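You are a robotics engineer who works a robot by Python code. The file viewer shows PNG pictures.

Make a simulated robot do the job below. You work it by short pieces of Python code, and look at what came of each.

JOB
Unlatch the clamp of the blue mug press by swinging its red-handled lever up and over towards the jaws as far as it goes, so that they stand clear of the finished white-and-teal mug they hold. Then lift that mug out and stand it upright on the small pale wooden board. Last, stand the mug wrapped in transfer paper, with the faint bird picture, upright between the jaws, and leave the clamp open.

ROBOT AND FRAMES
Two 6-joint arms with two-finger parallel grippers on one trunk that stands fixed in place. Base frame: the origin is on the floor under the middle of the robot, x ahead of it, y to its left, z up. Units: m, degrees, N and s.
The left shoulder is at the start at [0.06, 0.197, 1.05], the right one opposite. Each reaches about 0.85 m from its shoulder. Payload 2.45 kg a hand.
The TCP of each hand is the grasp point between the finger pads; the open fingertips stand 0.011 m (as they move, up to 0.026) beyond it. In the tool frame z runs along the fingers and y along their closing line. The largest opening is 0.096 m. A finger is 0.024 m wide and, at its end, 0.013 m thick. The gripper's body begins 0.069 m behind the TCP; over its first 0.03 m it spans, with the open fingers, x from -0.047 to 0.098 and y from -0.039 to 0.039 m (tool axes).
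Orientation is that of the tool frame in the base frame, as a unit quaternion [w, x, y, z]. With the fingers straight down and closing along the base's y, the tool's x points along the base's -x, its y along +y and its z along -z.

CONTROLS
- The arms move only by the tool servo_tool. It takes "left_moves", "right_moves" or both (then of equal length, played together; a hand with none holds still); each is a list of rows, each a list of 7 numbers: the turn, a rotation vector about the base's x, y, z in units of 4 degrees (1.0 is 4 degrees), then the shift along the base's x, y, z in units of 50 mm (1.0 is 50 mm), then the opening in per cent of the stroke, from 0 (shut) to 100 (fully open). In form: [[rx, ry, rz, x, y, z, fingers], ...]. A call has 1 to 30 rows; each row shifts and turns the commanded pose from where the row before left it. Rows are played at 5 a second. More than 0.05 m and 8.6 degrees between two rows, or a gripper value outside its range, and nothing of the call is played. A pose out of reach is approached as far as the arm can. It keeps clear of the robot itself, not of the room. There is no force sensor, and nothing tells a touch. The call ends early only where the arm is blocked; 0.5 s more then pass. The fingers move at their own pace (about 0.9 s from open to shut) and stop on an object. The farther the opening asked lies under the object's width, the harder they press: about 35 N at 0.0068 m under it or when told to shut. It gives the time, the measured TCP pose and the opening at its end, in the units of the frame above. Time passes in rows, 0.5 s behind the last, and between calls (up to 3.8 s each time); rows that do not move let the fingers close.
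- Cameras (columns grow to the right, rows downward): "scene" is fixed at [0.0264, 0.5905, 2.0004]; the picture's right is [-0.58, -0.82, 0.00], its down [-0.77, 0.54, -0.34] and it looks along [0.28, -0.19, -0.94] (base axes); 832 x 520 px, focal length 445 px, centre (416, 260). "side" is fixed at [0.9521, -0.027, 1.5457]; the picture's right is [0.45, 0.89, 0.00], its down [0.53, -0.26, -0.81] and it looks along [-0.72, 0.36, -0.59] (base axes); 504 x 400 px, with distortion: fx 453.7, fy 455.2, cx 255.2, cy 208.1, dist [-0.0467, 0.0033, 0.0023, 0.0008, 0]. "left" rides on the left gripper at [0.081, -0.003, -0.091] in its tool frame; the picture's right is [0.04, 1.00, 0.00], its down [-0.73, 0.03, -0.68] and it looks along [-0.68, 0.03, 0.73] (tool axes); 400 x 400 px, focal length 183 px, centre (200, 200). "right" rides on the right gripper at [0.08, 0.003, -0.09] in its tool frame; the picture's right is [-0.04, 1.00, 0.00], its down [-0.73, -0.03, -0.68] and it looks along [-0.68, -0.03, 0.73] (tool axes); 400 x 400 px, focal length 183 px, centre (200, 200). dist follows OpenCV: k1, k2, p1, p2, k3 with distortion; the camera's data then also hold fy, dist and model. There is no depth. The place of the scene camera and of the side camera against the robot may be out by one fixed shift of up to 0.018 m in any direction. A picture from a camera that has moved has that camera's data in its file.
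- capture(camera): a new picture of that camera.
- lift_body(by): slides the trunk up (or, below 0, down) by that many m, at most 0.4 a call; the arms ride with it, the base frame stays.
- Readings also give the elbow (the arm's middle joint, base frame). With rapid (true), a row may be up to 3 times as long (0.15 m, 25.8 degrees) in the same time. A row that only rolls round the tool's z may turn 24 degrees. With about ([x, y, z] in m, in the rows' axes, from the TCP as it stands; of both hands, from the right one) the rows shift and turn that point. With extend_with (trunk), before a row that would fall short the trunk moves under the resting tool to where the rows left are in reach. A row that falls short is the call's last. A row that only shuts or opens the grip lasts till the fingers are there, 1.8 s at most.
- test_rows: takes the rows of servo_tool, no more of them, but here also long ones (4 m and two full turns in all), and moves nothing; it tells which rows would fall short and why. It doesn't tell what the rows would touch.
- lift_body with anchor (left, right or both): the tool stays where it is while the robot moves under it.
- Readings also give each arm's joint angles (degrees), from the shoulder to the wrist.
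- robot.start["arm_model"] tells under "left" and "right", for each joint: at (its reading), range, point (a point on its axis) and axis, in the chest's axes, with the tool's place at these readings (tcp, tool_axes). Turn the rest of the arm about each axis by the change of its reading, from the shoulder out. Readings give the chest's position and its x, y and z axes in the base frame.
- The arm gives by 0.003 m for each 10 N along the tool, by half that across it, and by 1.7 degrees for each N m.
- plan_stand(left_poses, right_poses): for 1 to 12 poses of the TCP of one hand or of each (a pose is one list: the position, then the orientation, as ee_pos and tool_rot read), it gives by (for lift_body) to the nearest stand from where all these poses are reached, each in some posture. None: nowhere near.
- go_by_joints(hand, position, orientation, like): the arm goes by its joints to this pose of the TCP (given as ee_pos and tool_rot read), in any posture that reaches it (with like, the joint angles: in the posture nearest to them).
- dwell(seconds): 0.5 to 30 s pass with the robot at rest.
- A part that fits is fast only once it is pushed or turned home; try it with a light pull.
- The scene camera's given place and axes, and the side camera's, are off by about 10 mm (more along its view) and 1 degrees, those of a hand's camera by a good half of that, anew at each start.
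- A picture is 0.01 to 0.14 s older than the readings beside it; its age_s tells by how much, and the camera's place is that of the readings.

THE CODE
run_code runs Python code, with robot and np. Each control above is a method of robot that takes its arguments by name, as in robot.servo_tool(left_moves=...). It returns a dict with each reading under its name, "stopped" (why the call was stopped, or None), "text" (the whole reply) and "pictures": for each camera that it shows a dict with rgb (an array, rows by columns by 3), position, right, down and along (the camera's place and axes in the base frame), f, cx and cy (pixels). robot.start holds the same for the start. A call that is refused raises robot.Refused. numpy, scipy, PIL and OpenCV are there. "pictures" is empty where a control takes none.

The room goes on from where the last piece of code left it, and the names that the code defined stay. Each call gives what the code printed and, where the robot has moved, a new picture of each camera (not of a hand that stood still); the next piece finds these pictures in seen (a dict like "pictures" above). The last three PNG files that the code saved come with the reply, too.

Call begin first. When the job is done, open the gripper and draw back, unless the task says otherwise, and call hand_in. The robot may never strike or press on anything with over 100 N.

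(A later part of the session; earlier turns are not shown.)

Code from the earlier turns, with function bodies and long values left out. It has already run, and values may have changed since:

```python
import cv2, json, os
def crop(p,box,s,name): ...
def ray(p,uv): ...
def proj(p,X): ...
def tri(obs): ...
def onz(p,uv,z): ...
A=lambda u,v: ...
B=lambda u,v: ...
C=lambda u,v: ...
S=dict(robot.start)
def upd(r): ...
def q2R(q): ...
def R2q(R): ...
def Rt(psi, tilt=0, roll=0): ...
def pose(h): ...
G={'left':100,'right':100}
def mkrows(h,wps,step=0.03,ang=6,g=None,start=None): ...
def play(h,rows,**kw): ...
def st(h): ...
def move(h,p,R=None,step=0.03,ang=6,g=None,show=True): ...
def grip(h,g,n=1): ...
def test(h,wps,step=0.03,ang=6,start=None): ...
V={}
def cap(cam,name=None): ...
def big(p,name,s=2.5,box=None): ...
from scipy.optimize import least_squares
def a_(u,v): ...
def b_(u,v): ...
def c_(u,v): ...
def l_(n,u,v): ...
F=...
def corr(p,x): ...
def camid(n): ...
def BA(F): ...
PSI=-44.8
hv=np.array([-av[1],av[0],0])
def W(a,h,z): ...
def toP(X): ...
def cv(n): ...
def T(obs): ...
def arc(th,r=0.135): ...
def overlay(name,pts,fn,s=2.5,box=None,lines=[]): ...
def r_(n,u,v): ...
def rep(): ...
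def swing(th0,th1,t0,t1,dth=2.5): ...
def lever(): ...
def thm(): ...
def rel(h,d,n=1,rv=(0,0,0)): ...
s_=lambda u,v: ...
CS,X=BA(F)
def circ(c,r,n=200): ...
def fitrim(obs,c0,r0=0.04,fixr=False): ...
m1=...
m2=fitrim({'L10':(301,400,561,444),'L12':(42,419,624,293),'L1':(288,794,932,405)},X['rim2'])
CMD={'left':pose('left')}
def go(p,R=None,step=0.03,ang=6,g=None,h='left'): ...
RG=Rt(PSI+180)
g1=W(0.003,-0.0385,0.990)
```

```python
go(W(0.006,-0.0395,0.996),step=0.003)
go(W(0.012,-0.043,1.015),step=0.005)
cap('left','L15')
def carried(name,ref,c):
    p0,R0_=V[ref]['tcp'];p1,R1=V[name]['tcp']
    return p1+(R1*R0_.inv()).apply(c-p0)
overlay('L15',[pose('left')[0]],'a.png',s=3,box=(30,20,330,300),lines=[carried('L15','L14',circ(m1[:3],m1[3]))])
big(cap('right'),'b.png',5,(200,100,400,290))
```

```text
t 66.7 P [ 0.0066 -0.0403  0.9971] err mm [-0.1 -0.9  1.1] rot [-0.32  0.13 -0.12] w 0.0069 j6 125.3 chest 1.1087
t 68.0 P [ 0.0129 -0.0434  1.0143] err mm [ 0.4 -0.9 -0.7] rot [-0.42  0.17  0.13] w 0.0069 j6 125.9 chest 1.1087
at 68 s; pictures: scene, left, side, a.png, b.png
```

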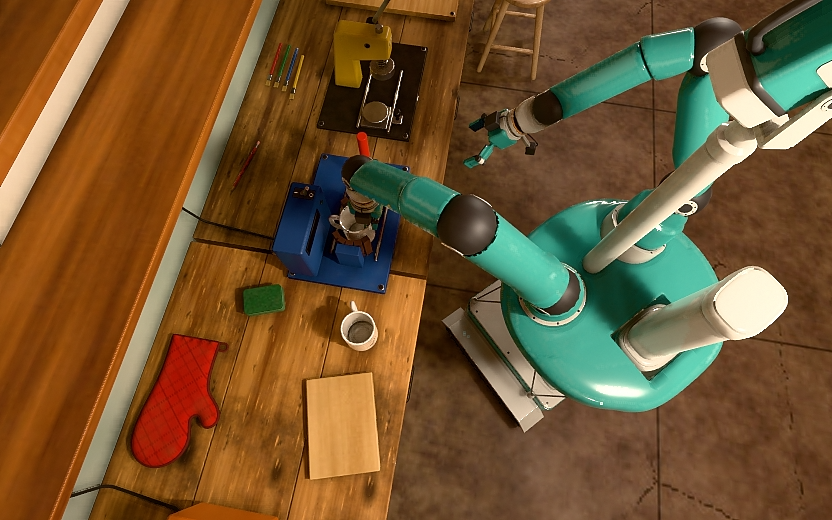

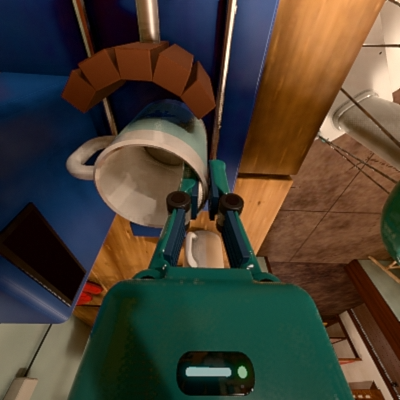

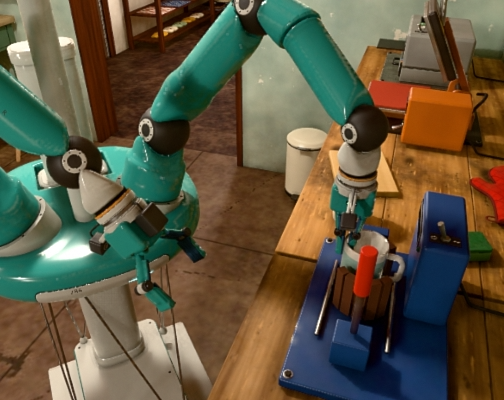

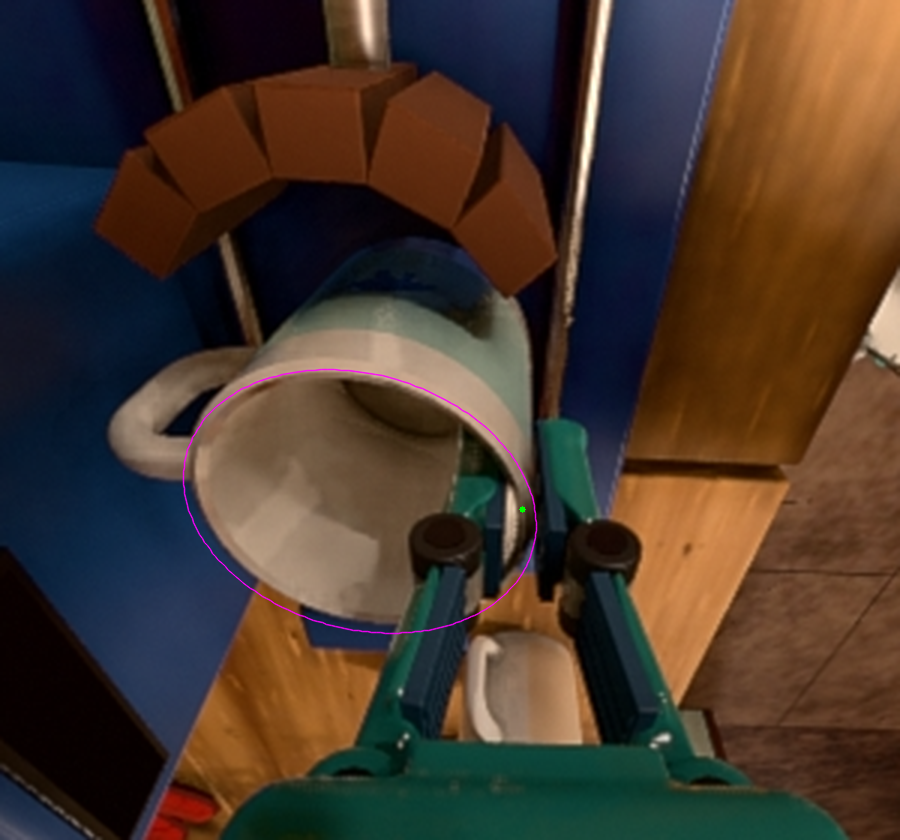

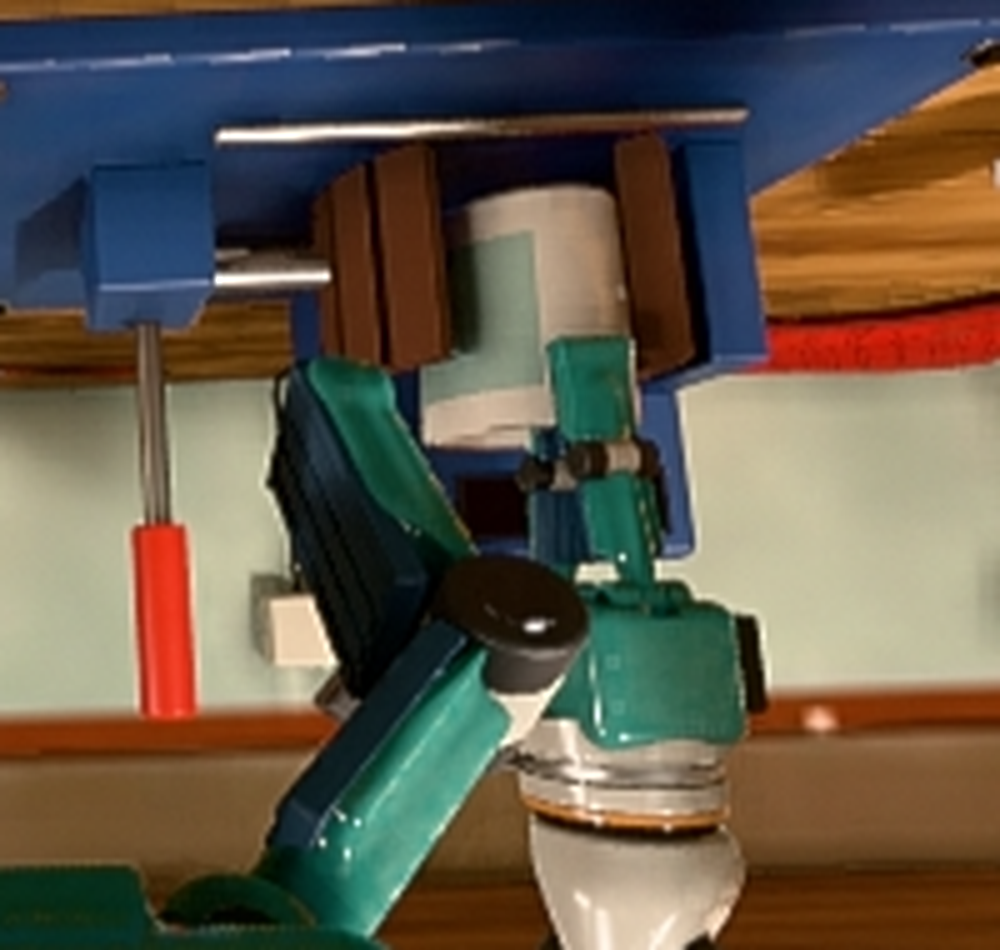

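```python
go(W(0.014,-0.045,1.06),step=0.01)
go(W(0.014,-0.047,1.12),step=0.012)
big(cap('right'),'b.png',5,(200,100,400,290))
bc=np.mean([X['bd%d'%i] for i in (1,2,3,4)],0); print(bc,toP(bc))
pl=np.array([bc[0],bc[1],0])-0.0385*hv
go(W(-0.03,-0.08,1.12),step=0.015)
go(pl+[0,0,1.12],step=0.025)
go(pl+[0,0,1.01],step=0.015)
cap('left','L16')
overlay('L16',[bc],'a.png',s=3,box=(30,20,330,300),lines=[carried('L16','L14',circ(m1[:3],m1[3]))])
big(cap('side'),'c.png',6,(300,80,430,230))
```

```text
t 69.4 P [ 0.0141 -0.0445  1.0607] err mm [0.4 0.3 0.7] rot [-0.42  0.17  0.13] w 0.0069 j6 125.1 chest 1.1087
t 71.2 P [ 0.0151 -0.0456  1.122 ] err mm [1.8 0.2 2. ] rot [-0.11  0.04  0.03] w 0.0069 j6 124.2 chest 1.1087
[0.1083 0.7237 0.899 ] [-0.456  -0.0601  0.899 ]
t 72.4 P [-0.0303 -0.0795  1.1187] err mm [ 0.2  0.5 -1.3] rot [-0.   -0.    0.03] w 0.0069 j6 121.7 chest 1.1087
t 76.5 P [-0.4542 -0.0955  1.1201] err mm [3.4 1.  0.1] rot [0.04 0.11 0.03] w 0.0069 j6 48.8 chest 1.1087
t 78.6 P [-0.4571 -0.0982  1.01  ] err mm [-0.5  1.1  0. ] rot [-0.   -0.    0.03] w 0.0069 j6 48.6 chest 1.1087
at 79 s; pictures: scene, left, side, b.png, a.png, c.png
```

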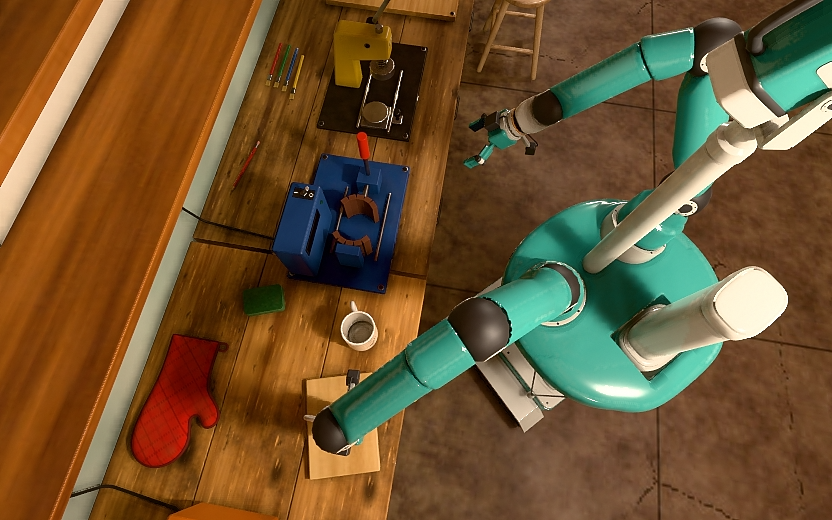

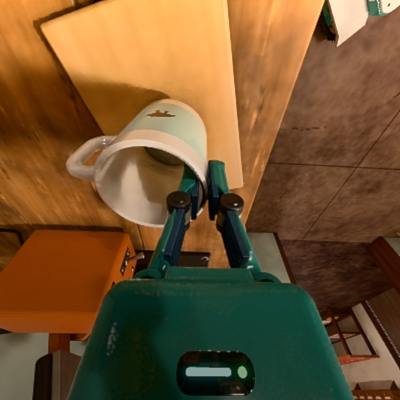

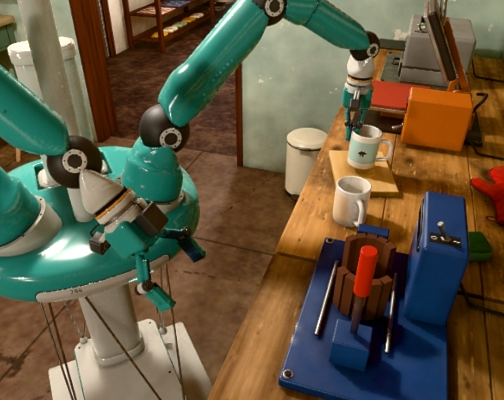

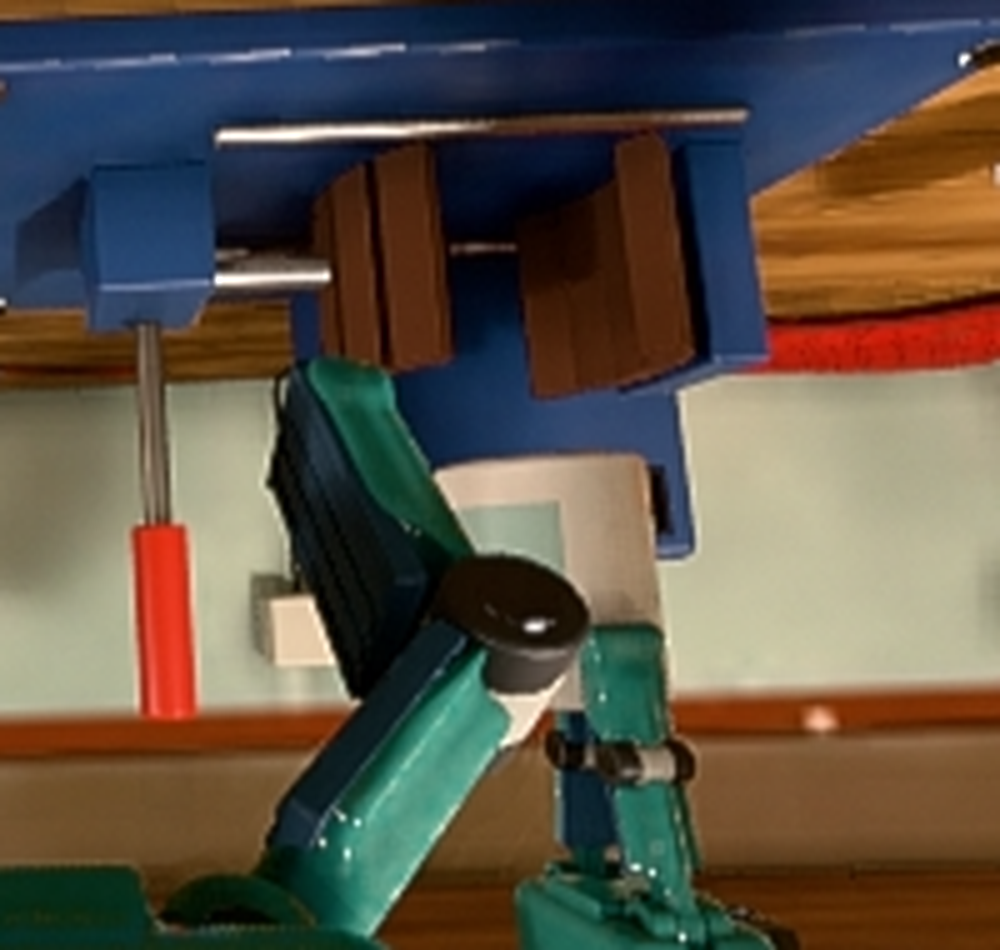

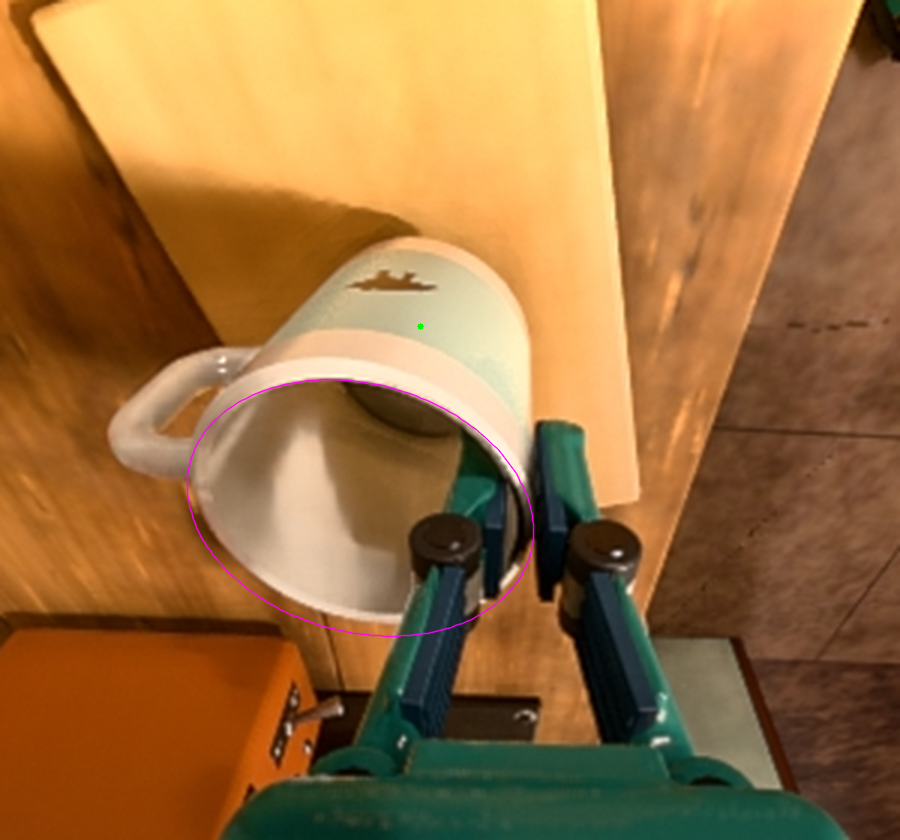

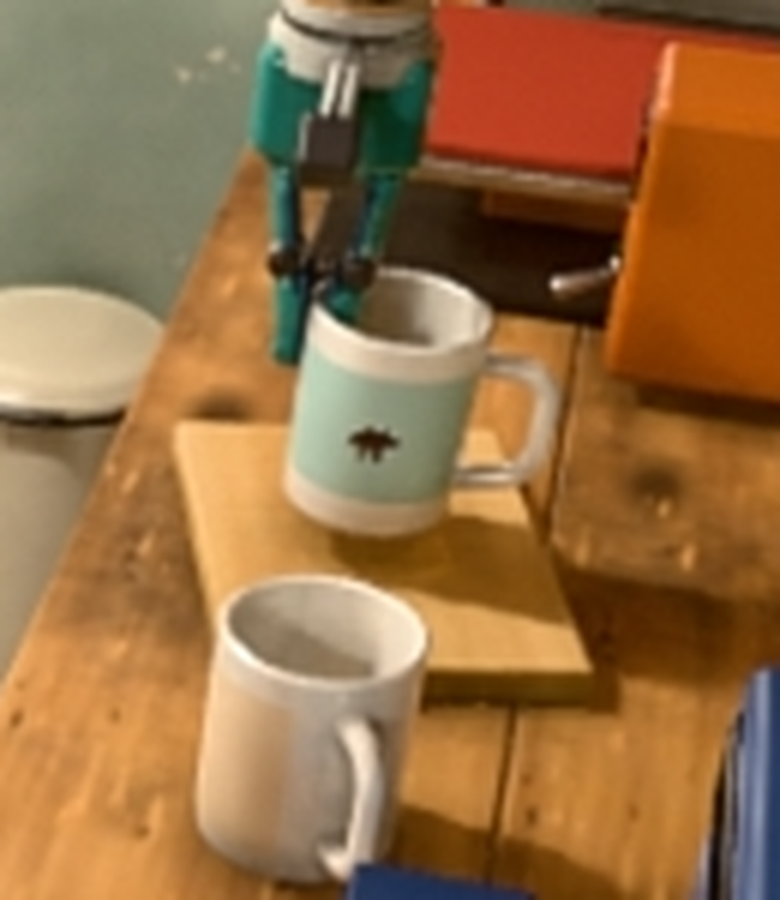

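```python
def shift(a,b,box):
    ga=cv2.cvtColor(np.asarray(a['rgb']).astype(np.uint8),cv2.COLOR_RGB2GRAY);gb=cv2.cvtColor(np.asarray(b['rgb']).astype(np.uint8),cv2.COLOR_RGB2GRAY)
    x0,y0,x1,y1=box;m=8;k=5
    t=cv2.resize(ga[y0:y1,x0:x1],None,fx=k,fy=k,interpolation=cv2.INTER_CUBIC); s=cv2.resize(gb[y0-m:y1+m,x0-m:x1+m],None,fx=k,fy=k,interpolation=cv2.INTER_CUBIC)
    r=cv2.matchTemplate(s,t,cv2.TM_CCOEFF_NORMED);_,mx,_,l=cv2.minMaxLoc(r); return (l[0]/k-m,l[1]/k-m,round(mx,2))
ref=V['L16']
for z in (0.998,0.993,0.990,0.9875,0.985):
    go(pl+[0,0,z],step=0.004); p=cap('left','L17')
    print('   ',shift(ref,p,(85,165,125,215)),shift(ref,p,(140,105,182,122)))
    if pose('left')[0][2]-z>0.0025: break
overlay('L17',[bc],'a.png',s=3,box=(30,20,330,300),lines=[carried('L17','L14',circ(m1[:3],m1[3]))])
big(cap('side'),'c.png',6,(300,80,430,230))
```

```text
t 79.6 P [-0.456  -0.0985  0.9979] err mm [-0.   0.1 -0.1] rot [-0.   -0.    0.03] w 0.0069 j6 48.7 chest 1.1087
    (0.1999999999999993, 0.1999999999999993, 0.94) (0.0, 0.0, 0.99)
t 80.4 P [-0.4554 -0.0978  0.9929] err mm [ 0.9  0.2 -0.1] rot [-0.   -0.    0.03] w 0.0069 j6 48.7 chest 1.1087
    (0.1999999999999993, 0.40000000000000036, 0.92) (0.0, 0.0, 0.98)
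t 81.0 P [-0.4541 -0.0976  0.991 ] err mm [ 2.  -0.6  1. ] rot [ 0.36 -0.03  0.13] w 0.0069 j6 48.8 chest 1.1088
    (0.0, 0.40000000000000036, 0.92) (-0.20000000000000018, 0.0, 0.96)
t 81.4 P [-0.4538 -0.0993  0.9909] err mm [ 1.  -2.   3.4] rot [ 0.32 -0.13  0.13] w 0.0069 j6 48.6 chest 1.1098
    (0.0, 1.1999999999999993, 0.91) (-0.40000000000000036, 0.1999999999999993, 0.96)
at 81 s; pictures: scene, left, side, a.png, c.png
```

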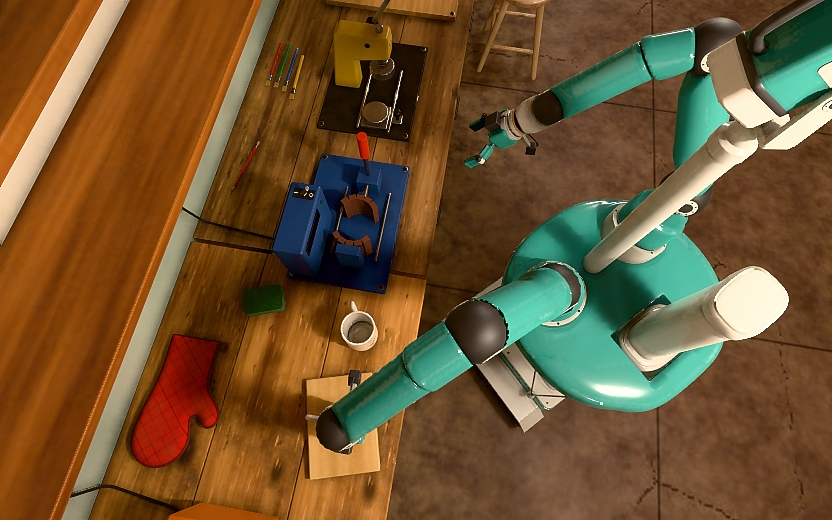

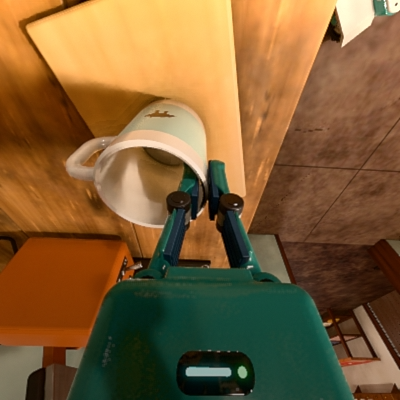

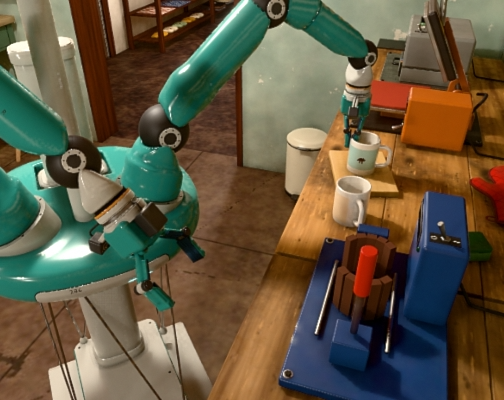

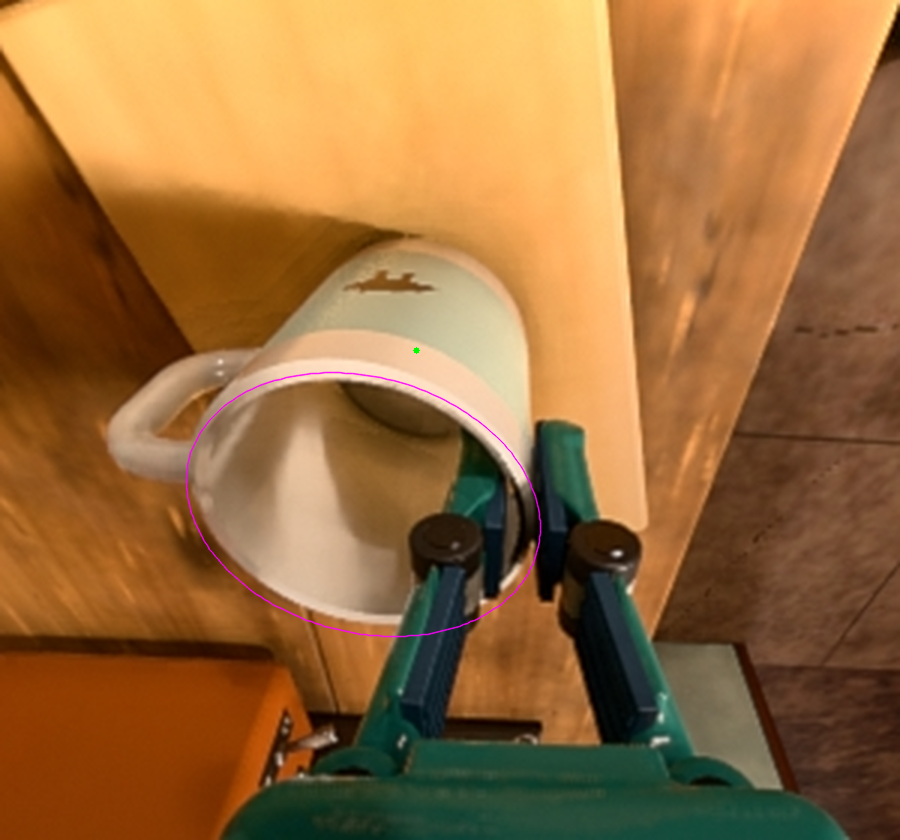

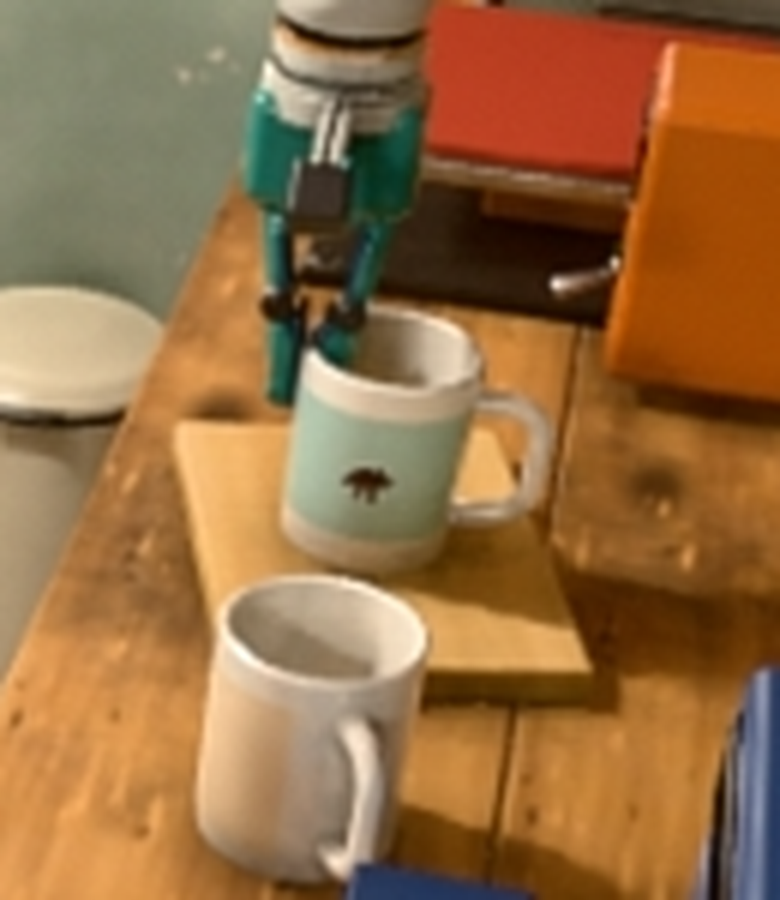

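```python
go(pl+[0,0,0.989],step=0.004)
grip('left',14); grip('left',35)
go(pl+[0,0,1.08],step=0.012)
big(cap('left','L18'),'a.png')
for z in (0.955,0.965):
  for n,uv in (('L12',(466,3)),('L12',(476,40)),('L10',(375,383))):
    d=toP(onz(cv(n),(uv[0]/2.5,uv[1]/2.5),z))-toP(m2[:3]); print(z,n,d,np.degrees(np.arctan2(d[1],d[0])))
al=PSI+19
ud=np.array([np.cos(np.radians(al)),np.sin(np.radians(al)),0])
c2=np.array([m2[0],m2[1],0])
nd=np.array([-ud[1],ud[0],0])
go(c2+0.05*nd+[0,0,1.08],Rt(al+90))
cap('left','L19')
overlay('L19',[],'b.png',lines=[circ(m2[:3],m2[3]),[c2+[0,0,0.96],c2+0.085*ud+[0,0,0.96]]])
```

```text
t 82.0 P [-0.4544 -0.0978  0.9892] err mm [ 1.7 -0.5  0.2] rot [ 0.06 -0.15 -0.12] w 0.0069 j6 48.2 chest 1.1097
left t 82.7 p [0.0829 0.6971 0.9884] z [ 0.0011 -0.0026 -1.    ] y [-0.7061 -0.7081  0.0011] w 0.0132 j [87.1, 20.4, 0.0, 83.7, -1.1, 56.0, 48.5] chest 1.1097
left t 83.5 p [0.0826 0.6956 0.9888] z [ 0.0011 -0.0026 -1.    ] y [-0.7061 -0.7081  0.0011] w 0.033 j [87.2, 20.4, 0.0, 83.8, -1.1, 56.0, 48.4] chest 1.1097
t 85.5 P [-0.4544 -0.0978  1.0804] err mm [ 1.7 -0.5  0.4] rot [-0.04 -0.11 -0.12] w 0.033 j6 48.6 chest 1.1097
0.955 L12 [ 0.0492  0.023  -0.022 ] 25.077685526773617
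0.955 L12 [ 0.0401  0.0193 -0.022 ] 25.645907064838507
0.955 L10 [ 0.0557  0.0285 -0.022 ] 27.13813378680609
0.965 L12 [ 0.0485  0.0225 -0.012 ] 24.85839635474234
0.965 L12 [ 0.0399  0.0189 -0.012 ] 25.36137509977429
0.965 L10 [ 0.0541  0.0225 -0.012 ] 22.604001554742805
t 88.3 P [-0.2587 -0.0121  1.0799] err mm [ 2.   0.6 -0.1] rot [-0.21  0.55 -0.35] w 0.033 j6 10.7 chest 1.1099
at 88 s; pictures: scene, left, side, a.png, b.png
```

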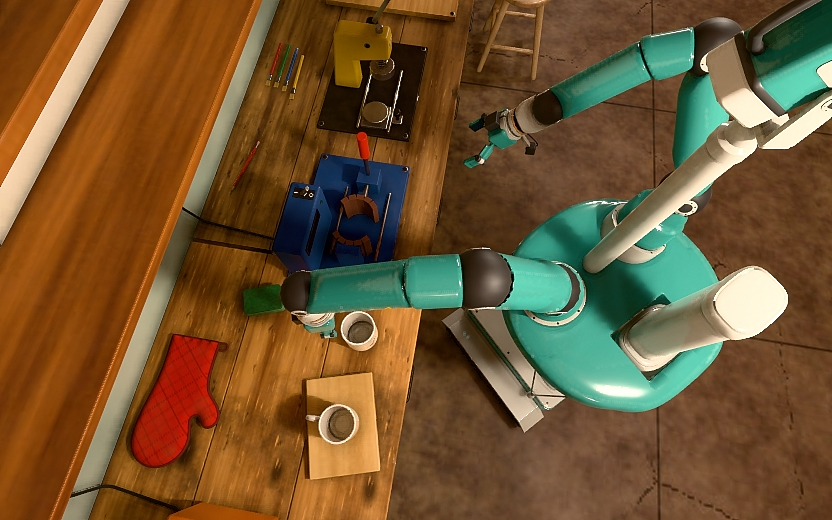

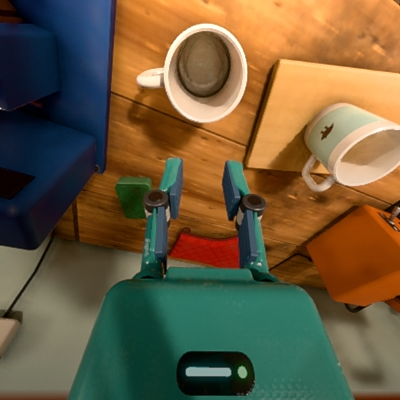

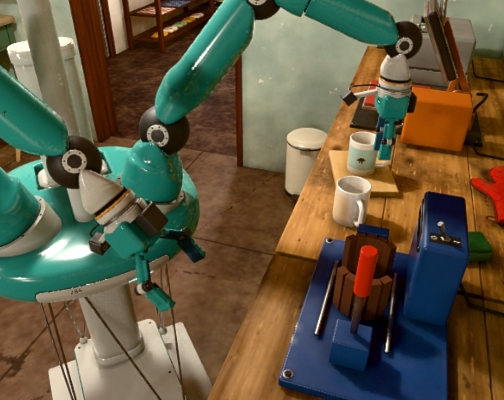

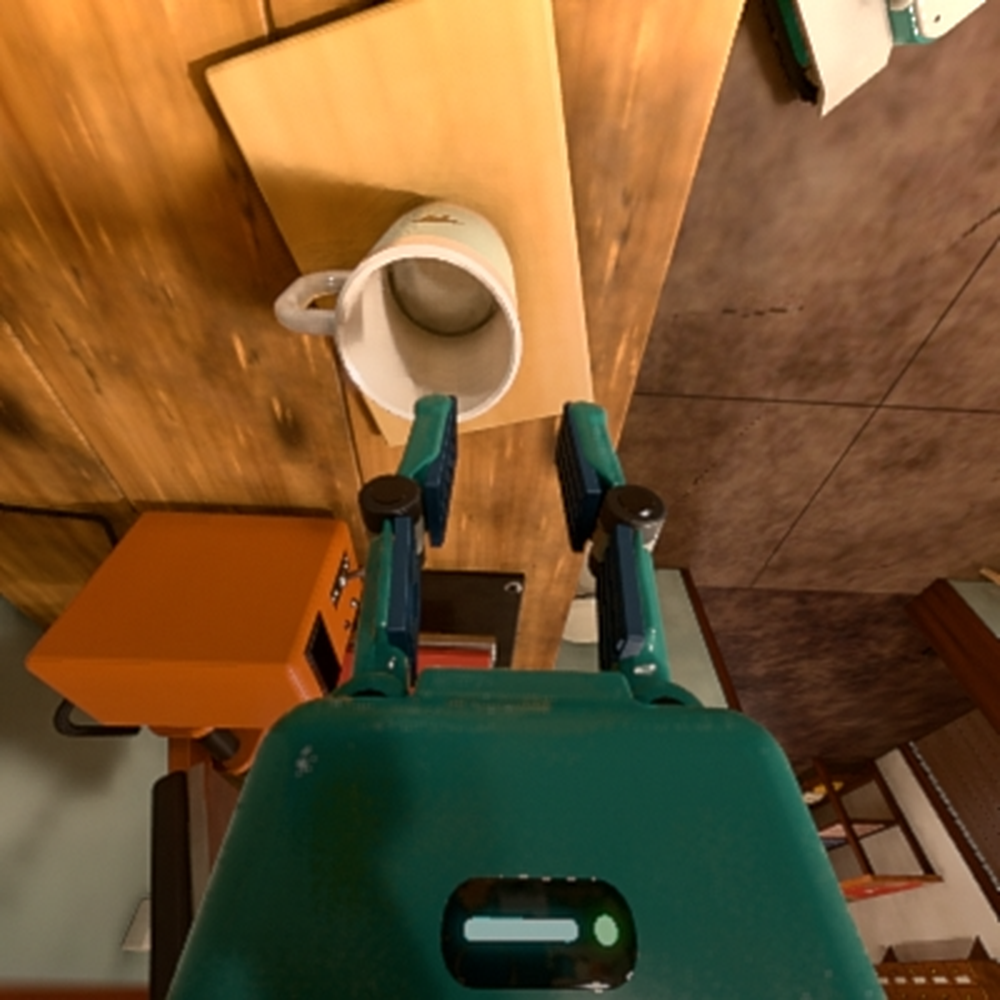

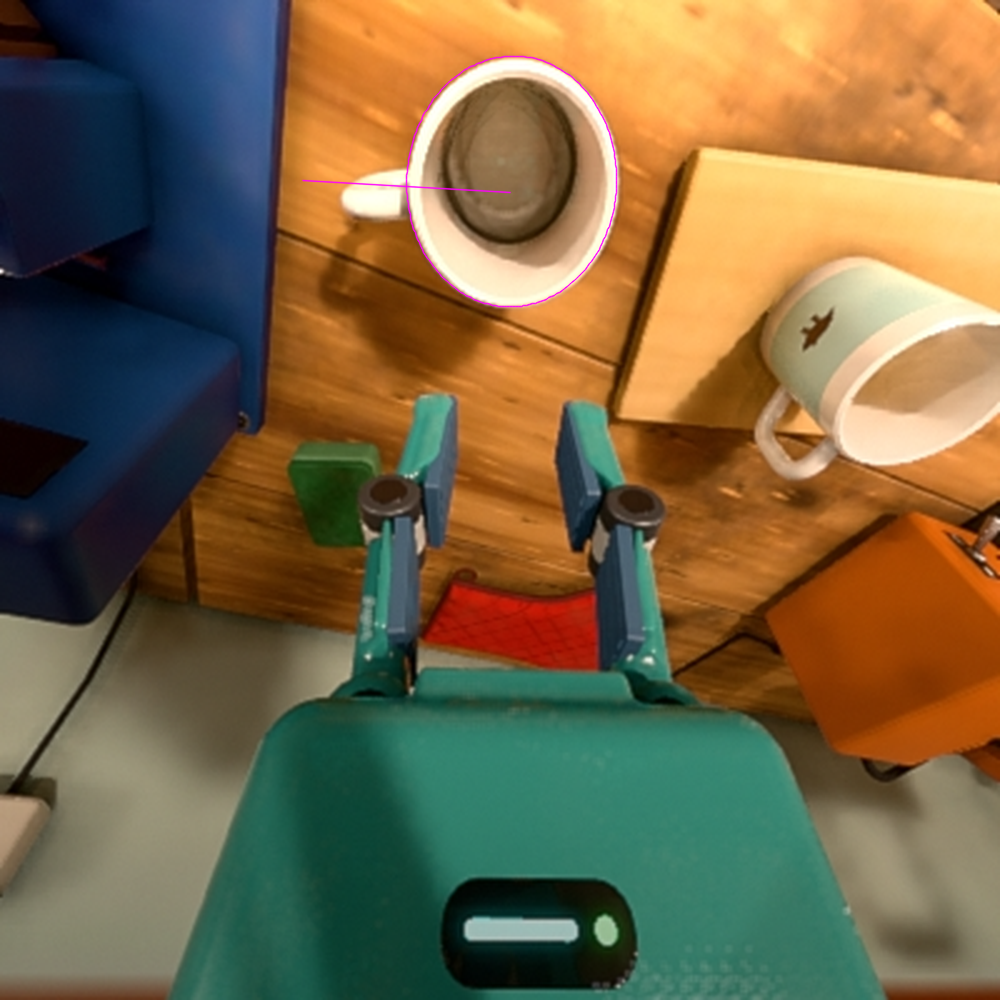

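```python
al=PSI+25.5
ud=np.array([np.cos(np.radians(al)),np.sin(np.radians(al)),0])
g2=c2-0.0375*ud+[0,0,0.970]
go(g2+[0,0,0.08],Rt(al+90))
go(g2+[0,0,0.045],step=0.015)
cap('left','L20')
overlay('L20',[g2],'a.png',s=3,box=(30,20,330,300),lines=[circ(m2[:3],m2[3]),[c2+[0,0,0.96],c2+0.085*ud+[0,0,0.96]]])
```

```text
t 89.4 P [-0.2758 -0.0765  1.0497] err mm [ 1.7 -0.4 -0.3] rot [-0.23  0.12 -0.24] w 0.033 j6 13.3 chest 1.1099
t 90.4 P [-0.2761 -0.0762  1.0147] err mm [ 1.7  0.  -0.3] rot [-0.29  0.21 -0.24] w 0.033 j6 13.7 chest 1.1099
at 90 s; pictures: scene, left, side, a.png
```

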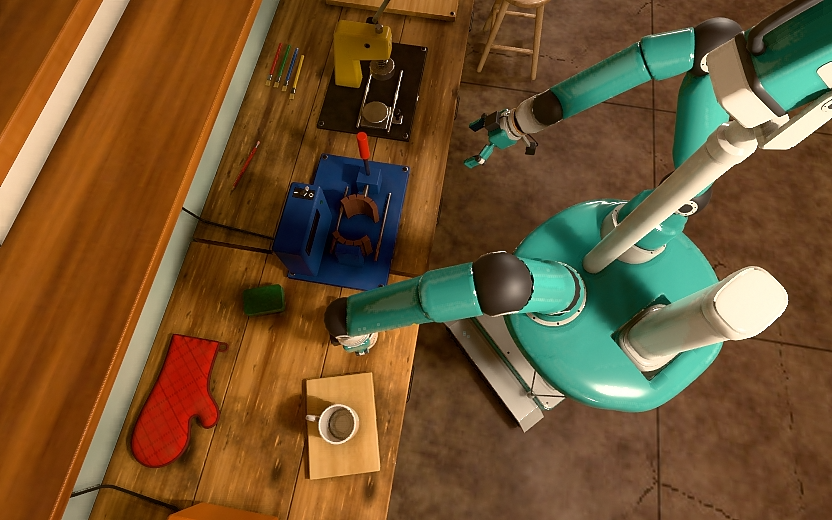

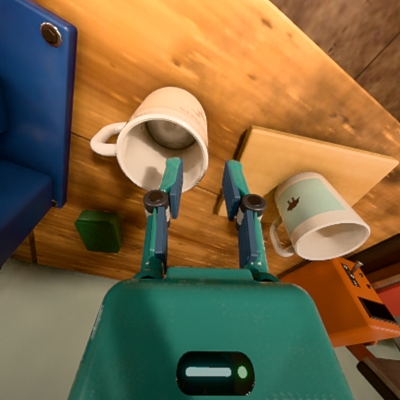

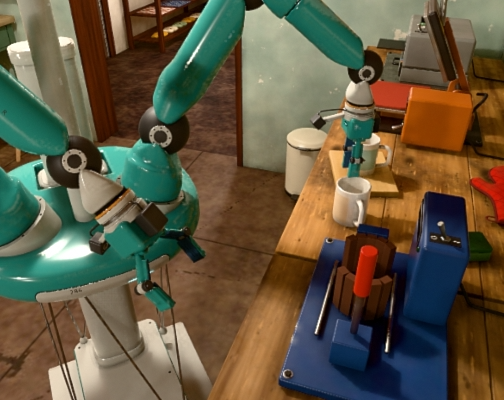

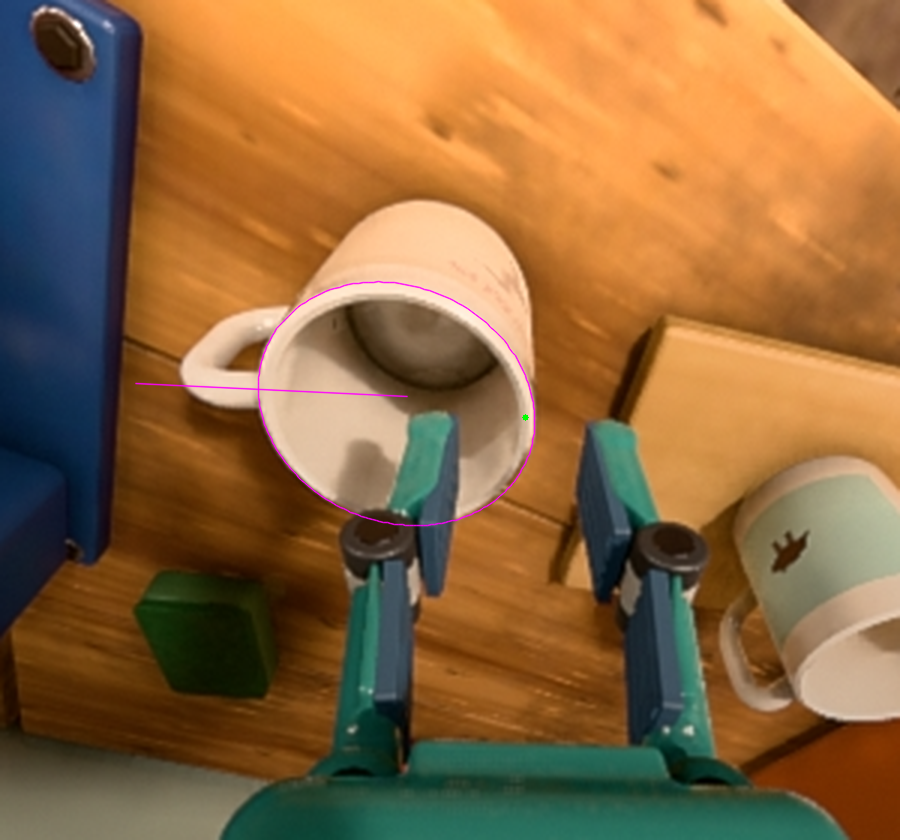

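```python
g2=g2-np.array([0.001,0,0])
go(g2,step=0.01)
grip('left',18); grip('left',0,2)
cap('left','L21')
overlay('L21',[],'a.png',s=3,box=(30,20,330,300),lines=[circ(m2[:3],m2[3])])
go(g2+[0,0,0.025],step=0.006)
cap('left','L22')
overlay('L22',[],'b.png',s=3,box=(30,20,330,300),lines=[carried('L22','L21',circ(m2[:3],m2[3])),carried('L22','L21',circ(m2[:3]-[0,0,0.092],m2[3]))])
```

```text
t 91.7 P [-0.2757 -0.0783  0.971 ] err mm [ 1.5 -1.8  1. ] rot [-0.27  0.37 -0.17] w 0.033 j6 14.3 chest 1.1099
left t 92.5 p [0.2237 0.5838 0.9708] z [-0.0065 -0.0046 -1.    ] y [-0.9428  0.3333  0.0046] w 0.0171 j [63.9, 12.6, 0.0, 106.4, -12.7, 43.9, 14.4] chest 1.1099
left t 93.5 p [0.2231 0.5839 0.9715] z [-0.0065 -0.0046 -1.    ] y [-0.9428  0.3333  0.0046] w 0.0065 j [63.9, 12.6, 0.0, 106.3, -12.7, 44.1, 14.4] chest 1.1099
t 94.9 P [-0.277  -0.0771  0.9959] err mm [1.4 0.  0.9] rot [-0.09 -0.07 -0.17] w 0.0065 j6 13.6 chest 1.1099
at 95 s; pictures: scene, left, side, a.png, b.png
```

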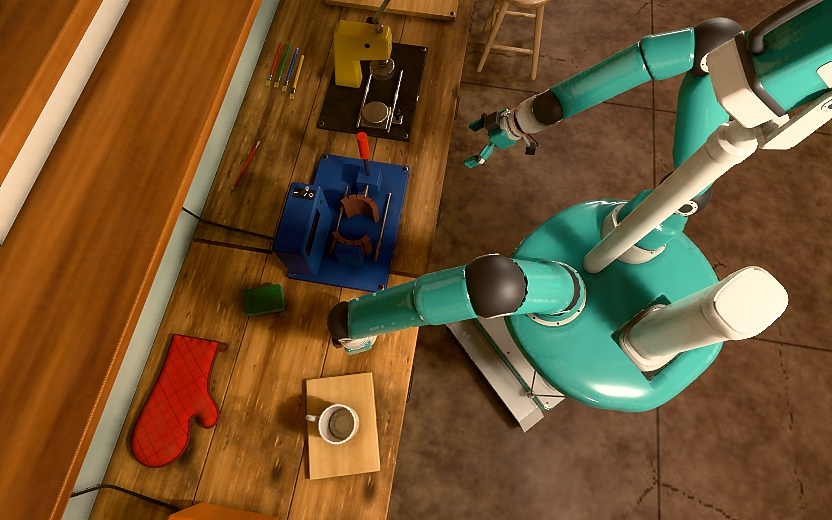

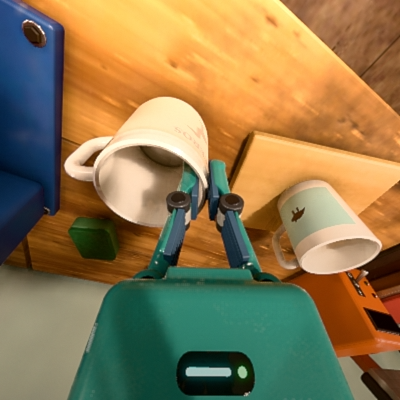

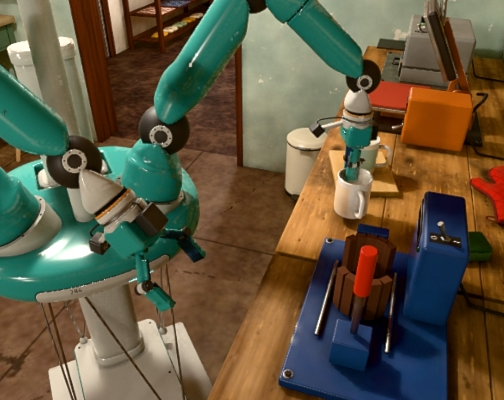

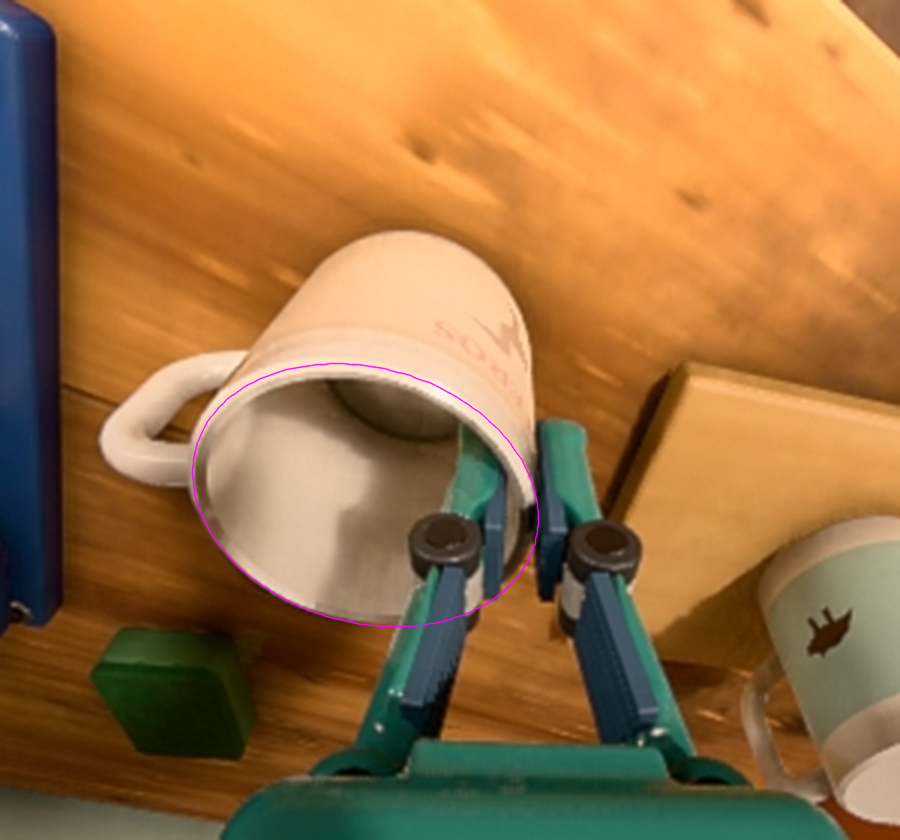

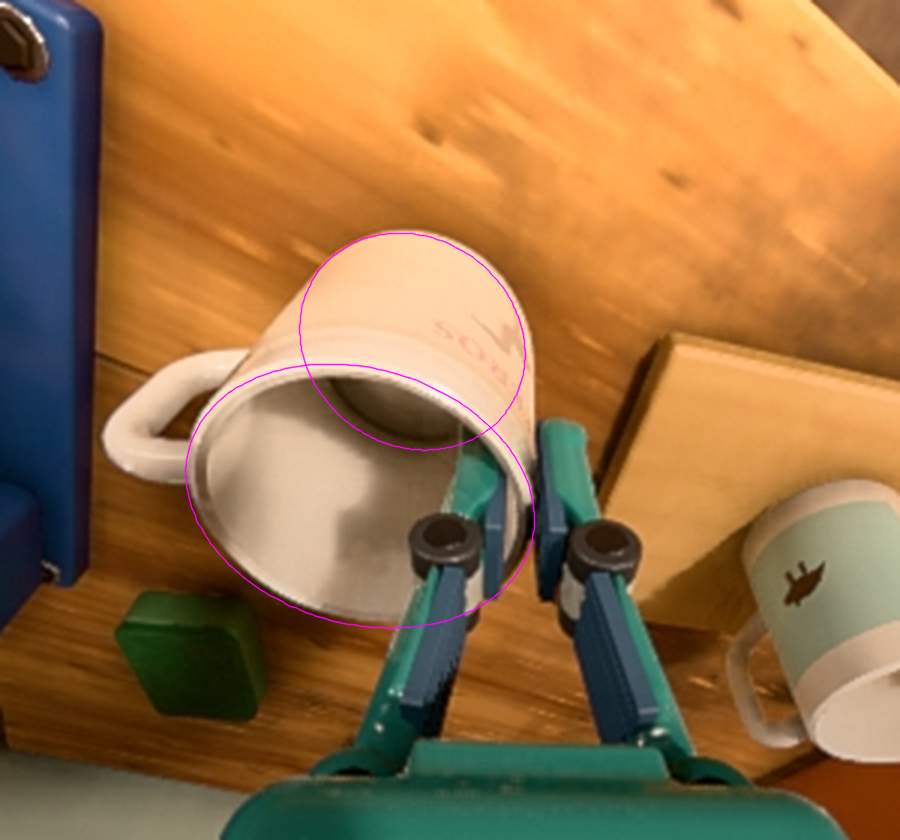

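```python
go(g2+[0,0,0.15],step=0.02)
go(W(-0.20,-0.075,1.12),RG,step=0.02,ang=5)
go(W(0.014,-0.07,1.12),step=0.02)
go(W(0.014,-0.046,1.12),step=0.01)
go(W(0.014,-0.046,1.095),step=0.01)
cap('left','L23')
bot=carried('L23','L21',circ(m2[:3]-[0,0,0.095],0.041)); print('bottom centre',toP(bot[:-1].mean(0)))
b2=bot.copy();b2[:,2]=0.991
overlay('L23',[],'a.png',s=3,box=(30,20,330,300),lines=[bot,b2])
big(cap('right'),'b.png',5,(200,100,400,290))
big(cap('side'),'c.png',6,(310,150,470,340))
```

```text
t 96.8 P [-0.277  -0.0786  1.1207] err mm [ 0.4 -1.1  0.7] rot [-0.09 -0.07 -0.24] w 0.0065 j6 12.4 chest 1.1099
t 99.8 P [-0.1997 -0.0748  1.1202] err mm [ 0.4 -0.1  0.2] rot [-0.19 -0.17 -0.38] w 0.0065 j6 91.3 chest 1.1099
t 102.6 P [ 0.0167 -0.0702  1.1198] err mm [ 1.8 -2.1 -0.2] rot [-0.24 -0.27 -0.38] w 0.0065 j6 126.3 chest 1.1099
t 103.7 P [ 0.0143 -0.046   1.1196] err mm [ 0.2 -0.2 -0.4] rot [-0.24 -0.27 -0.38] w 0.0065 j6 123.6 chest 1.1099
t 104.9 P [ 0.0157 -0.0447  1.0956] err mm [ 2.1 -0.3  0.6] rot [-0.24 -0.27 -0.38] w 0.0065 j6 124.1 chest 1.1099
bottom centre [ 0.0143 -0.0075  1.0063]
at 105 s; pictures: scene, left, side, a.png, b.png, c.png
```

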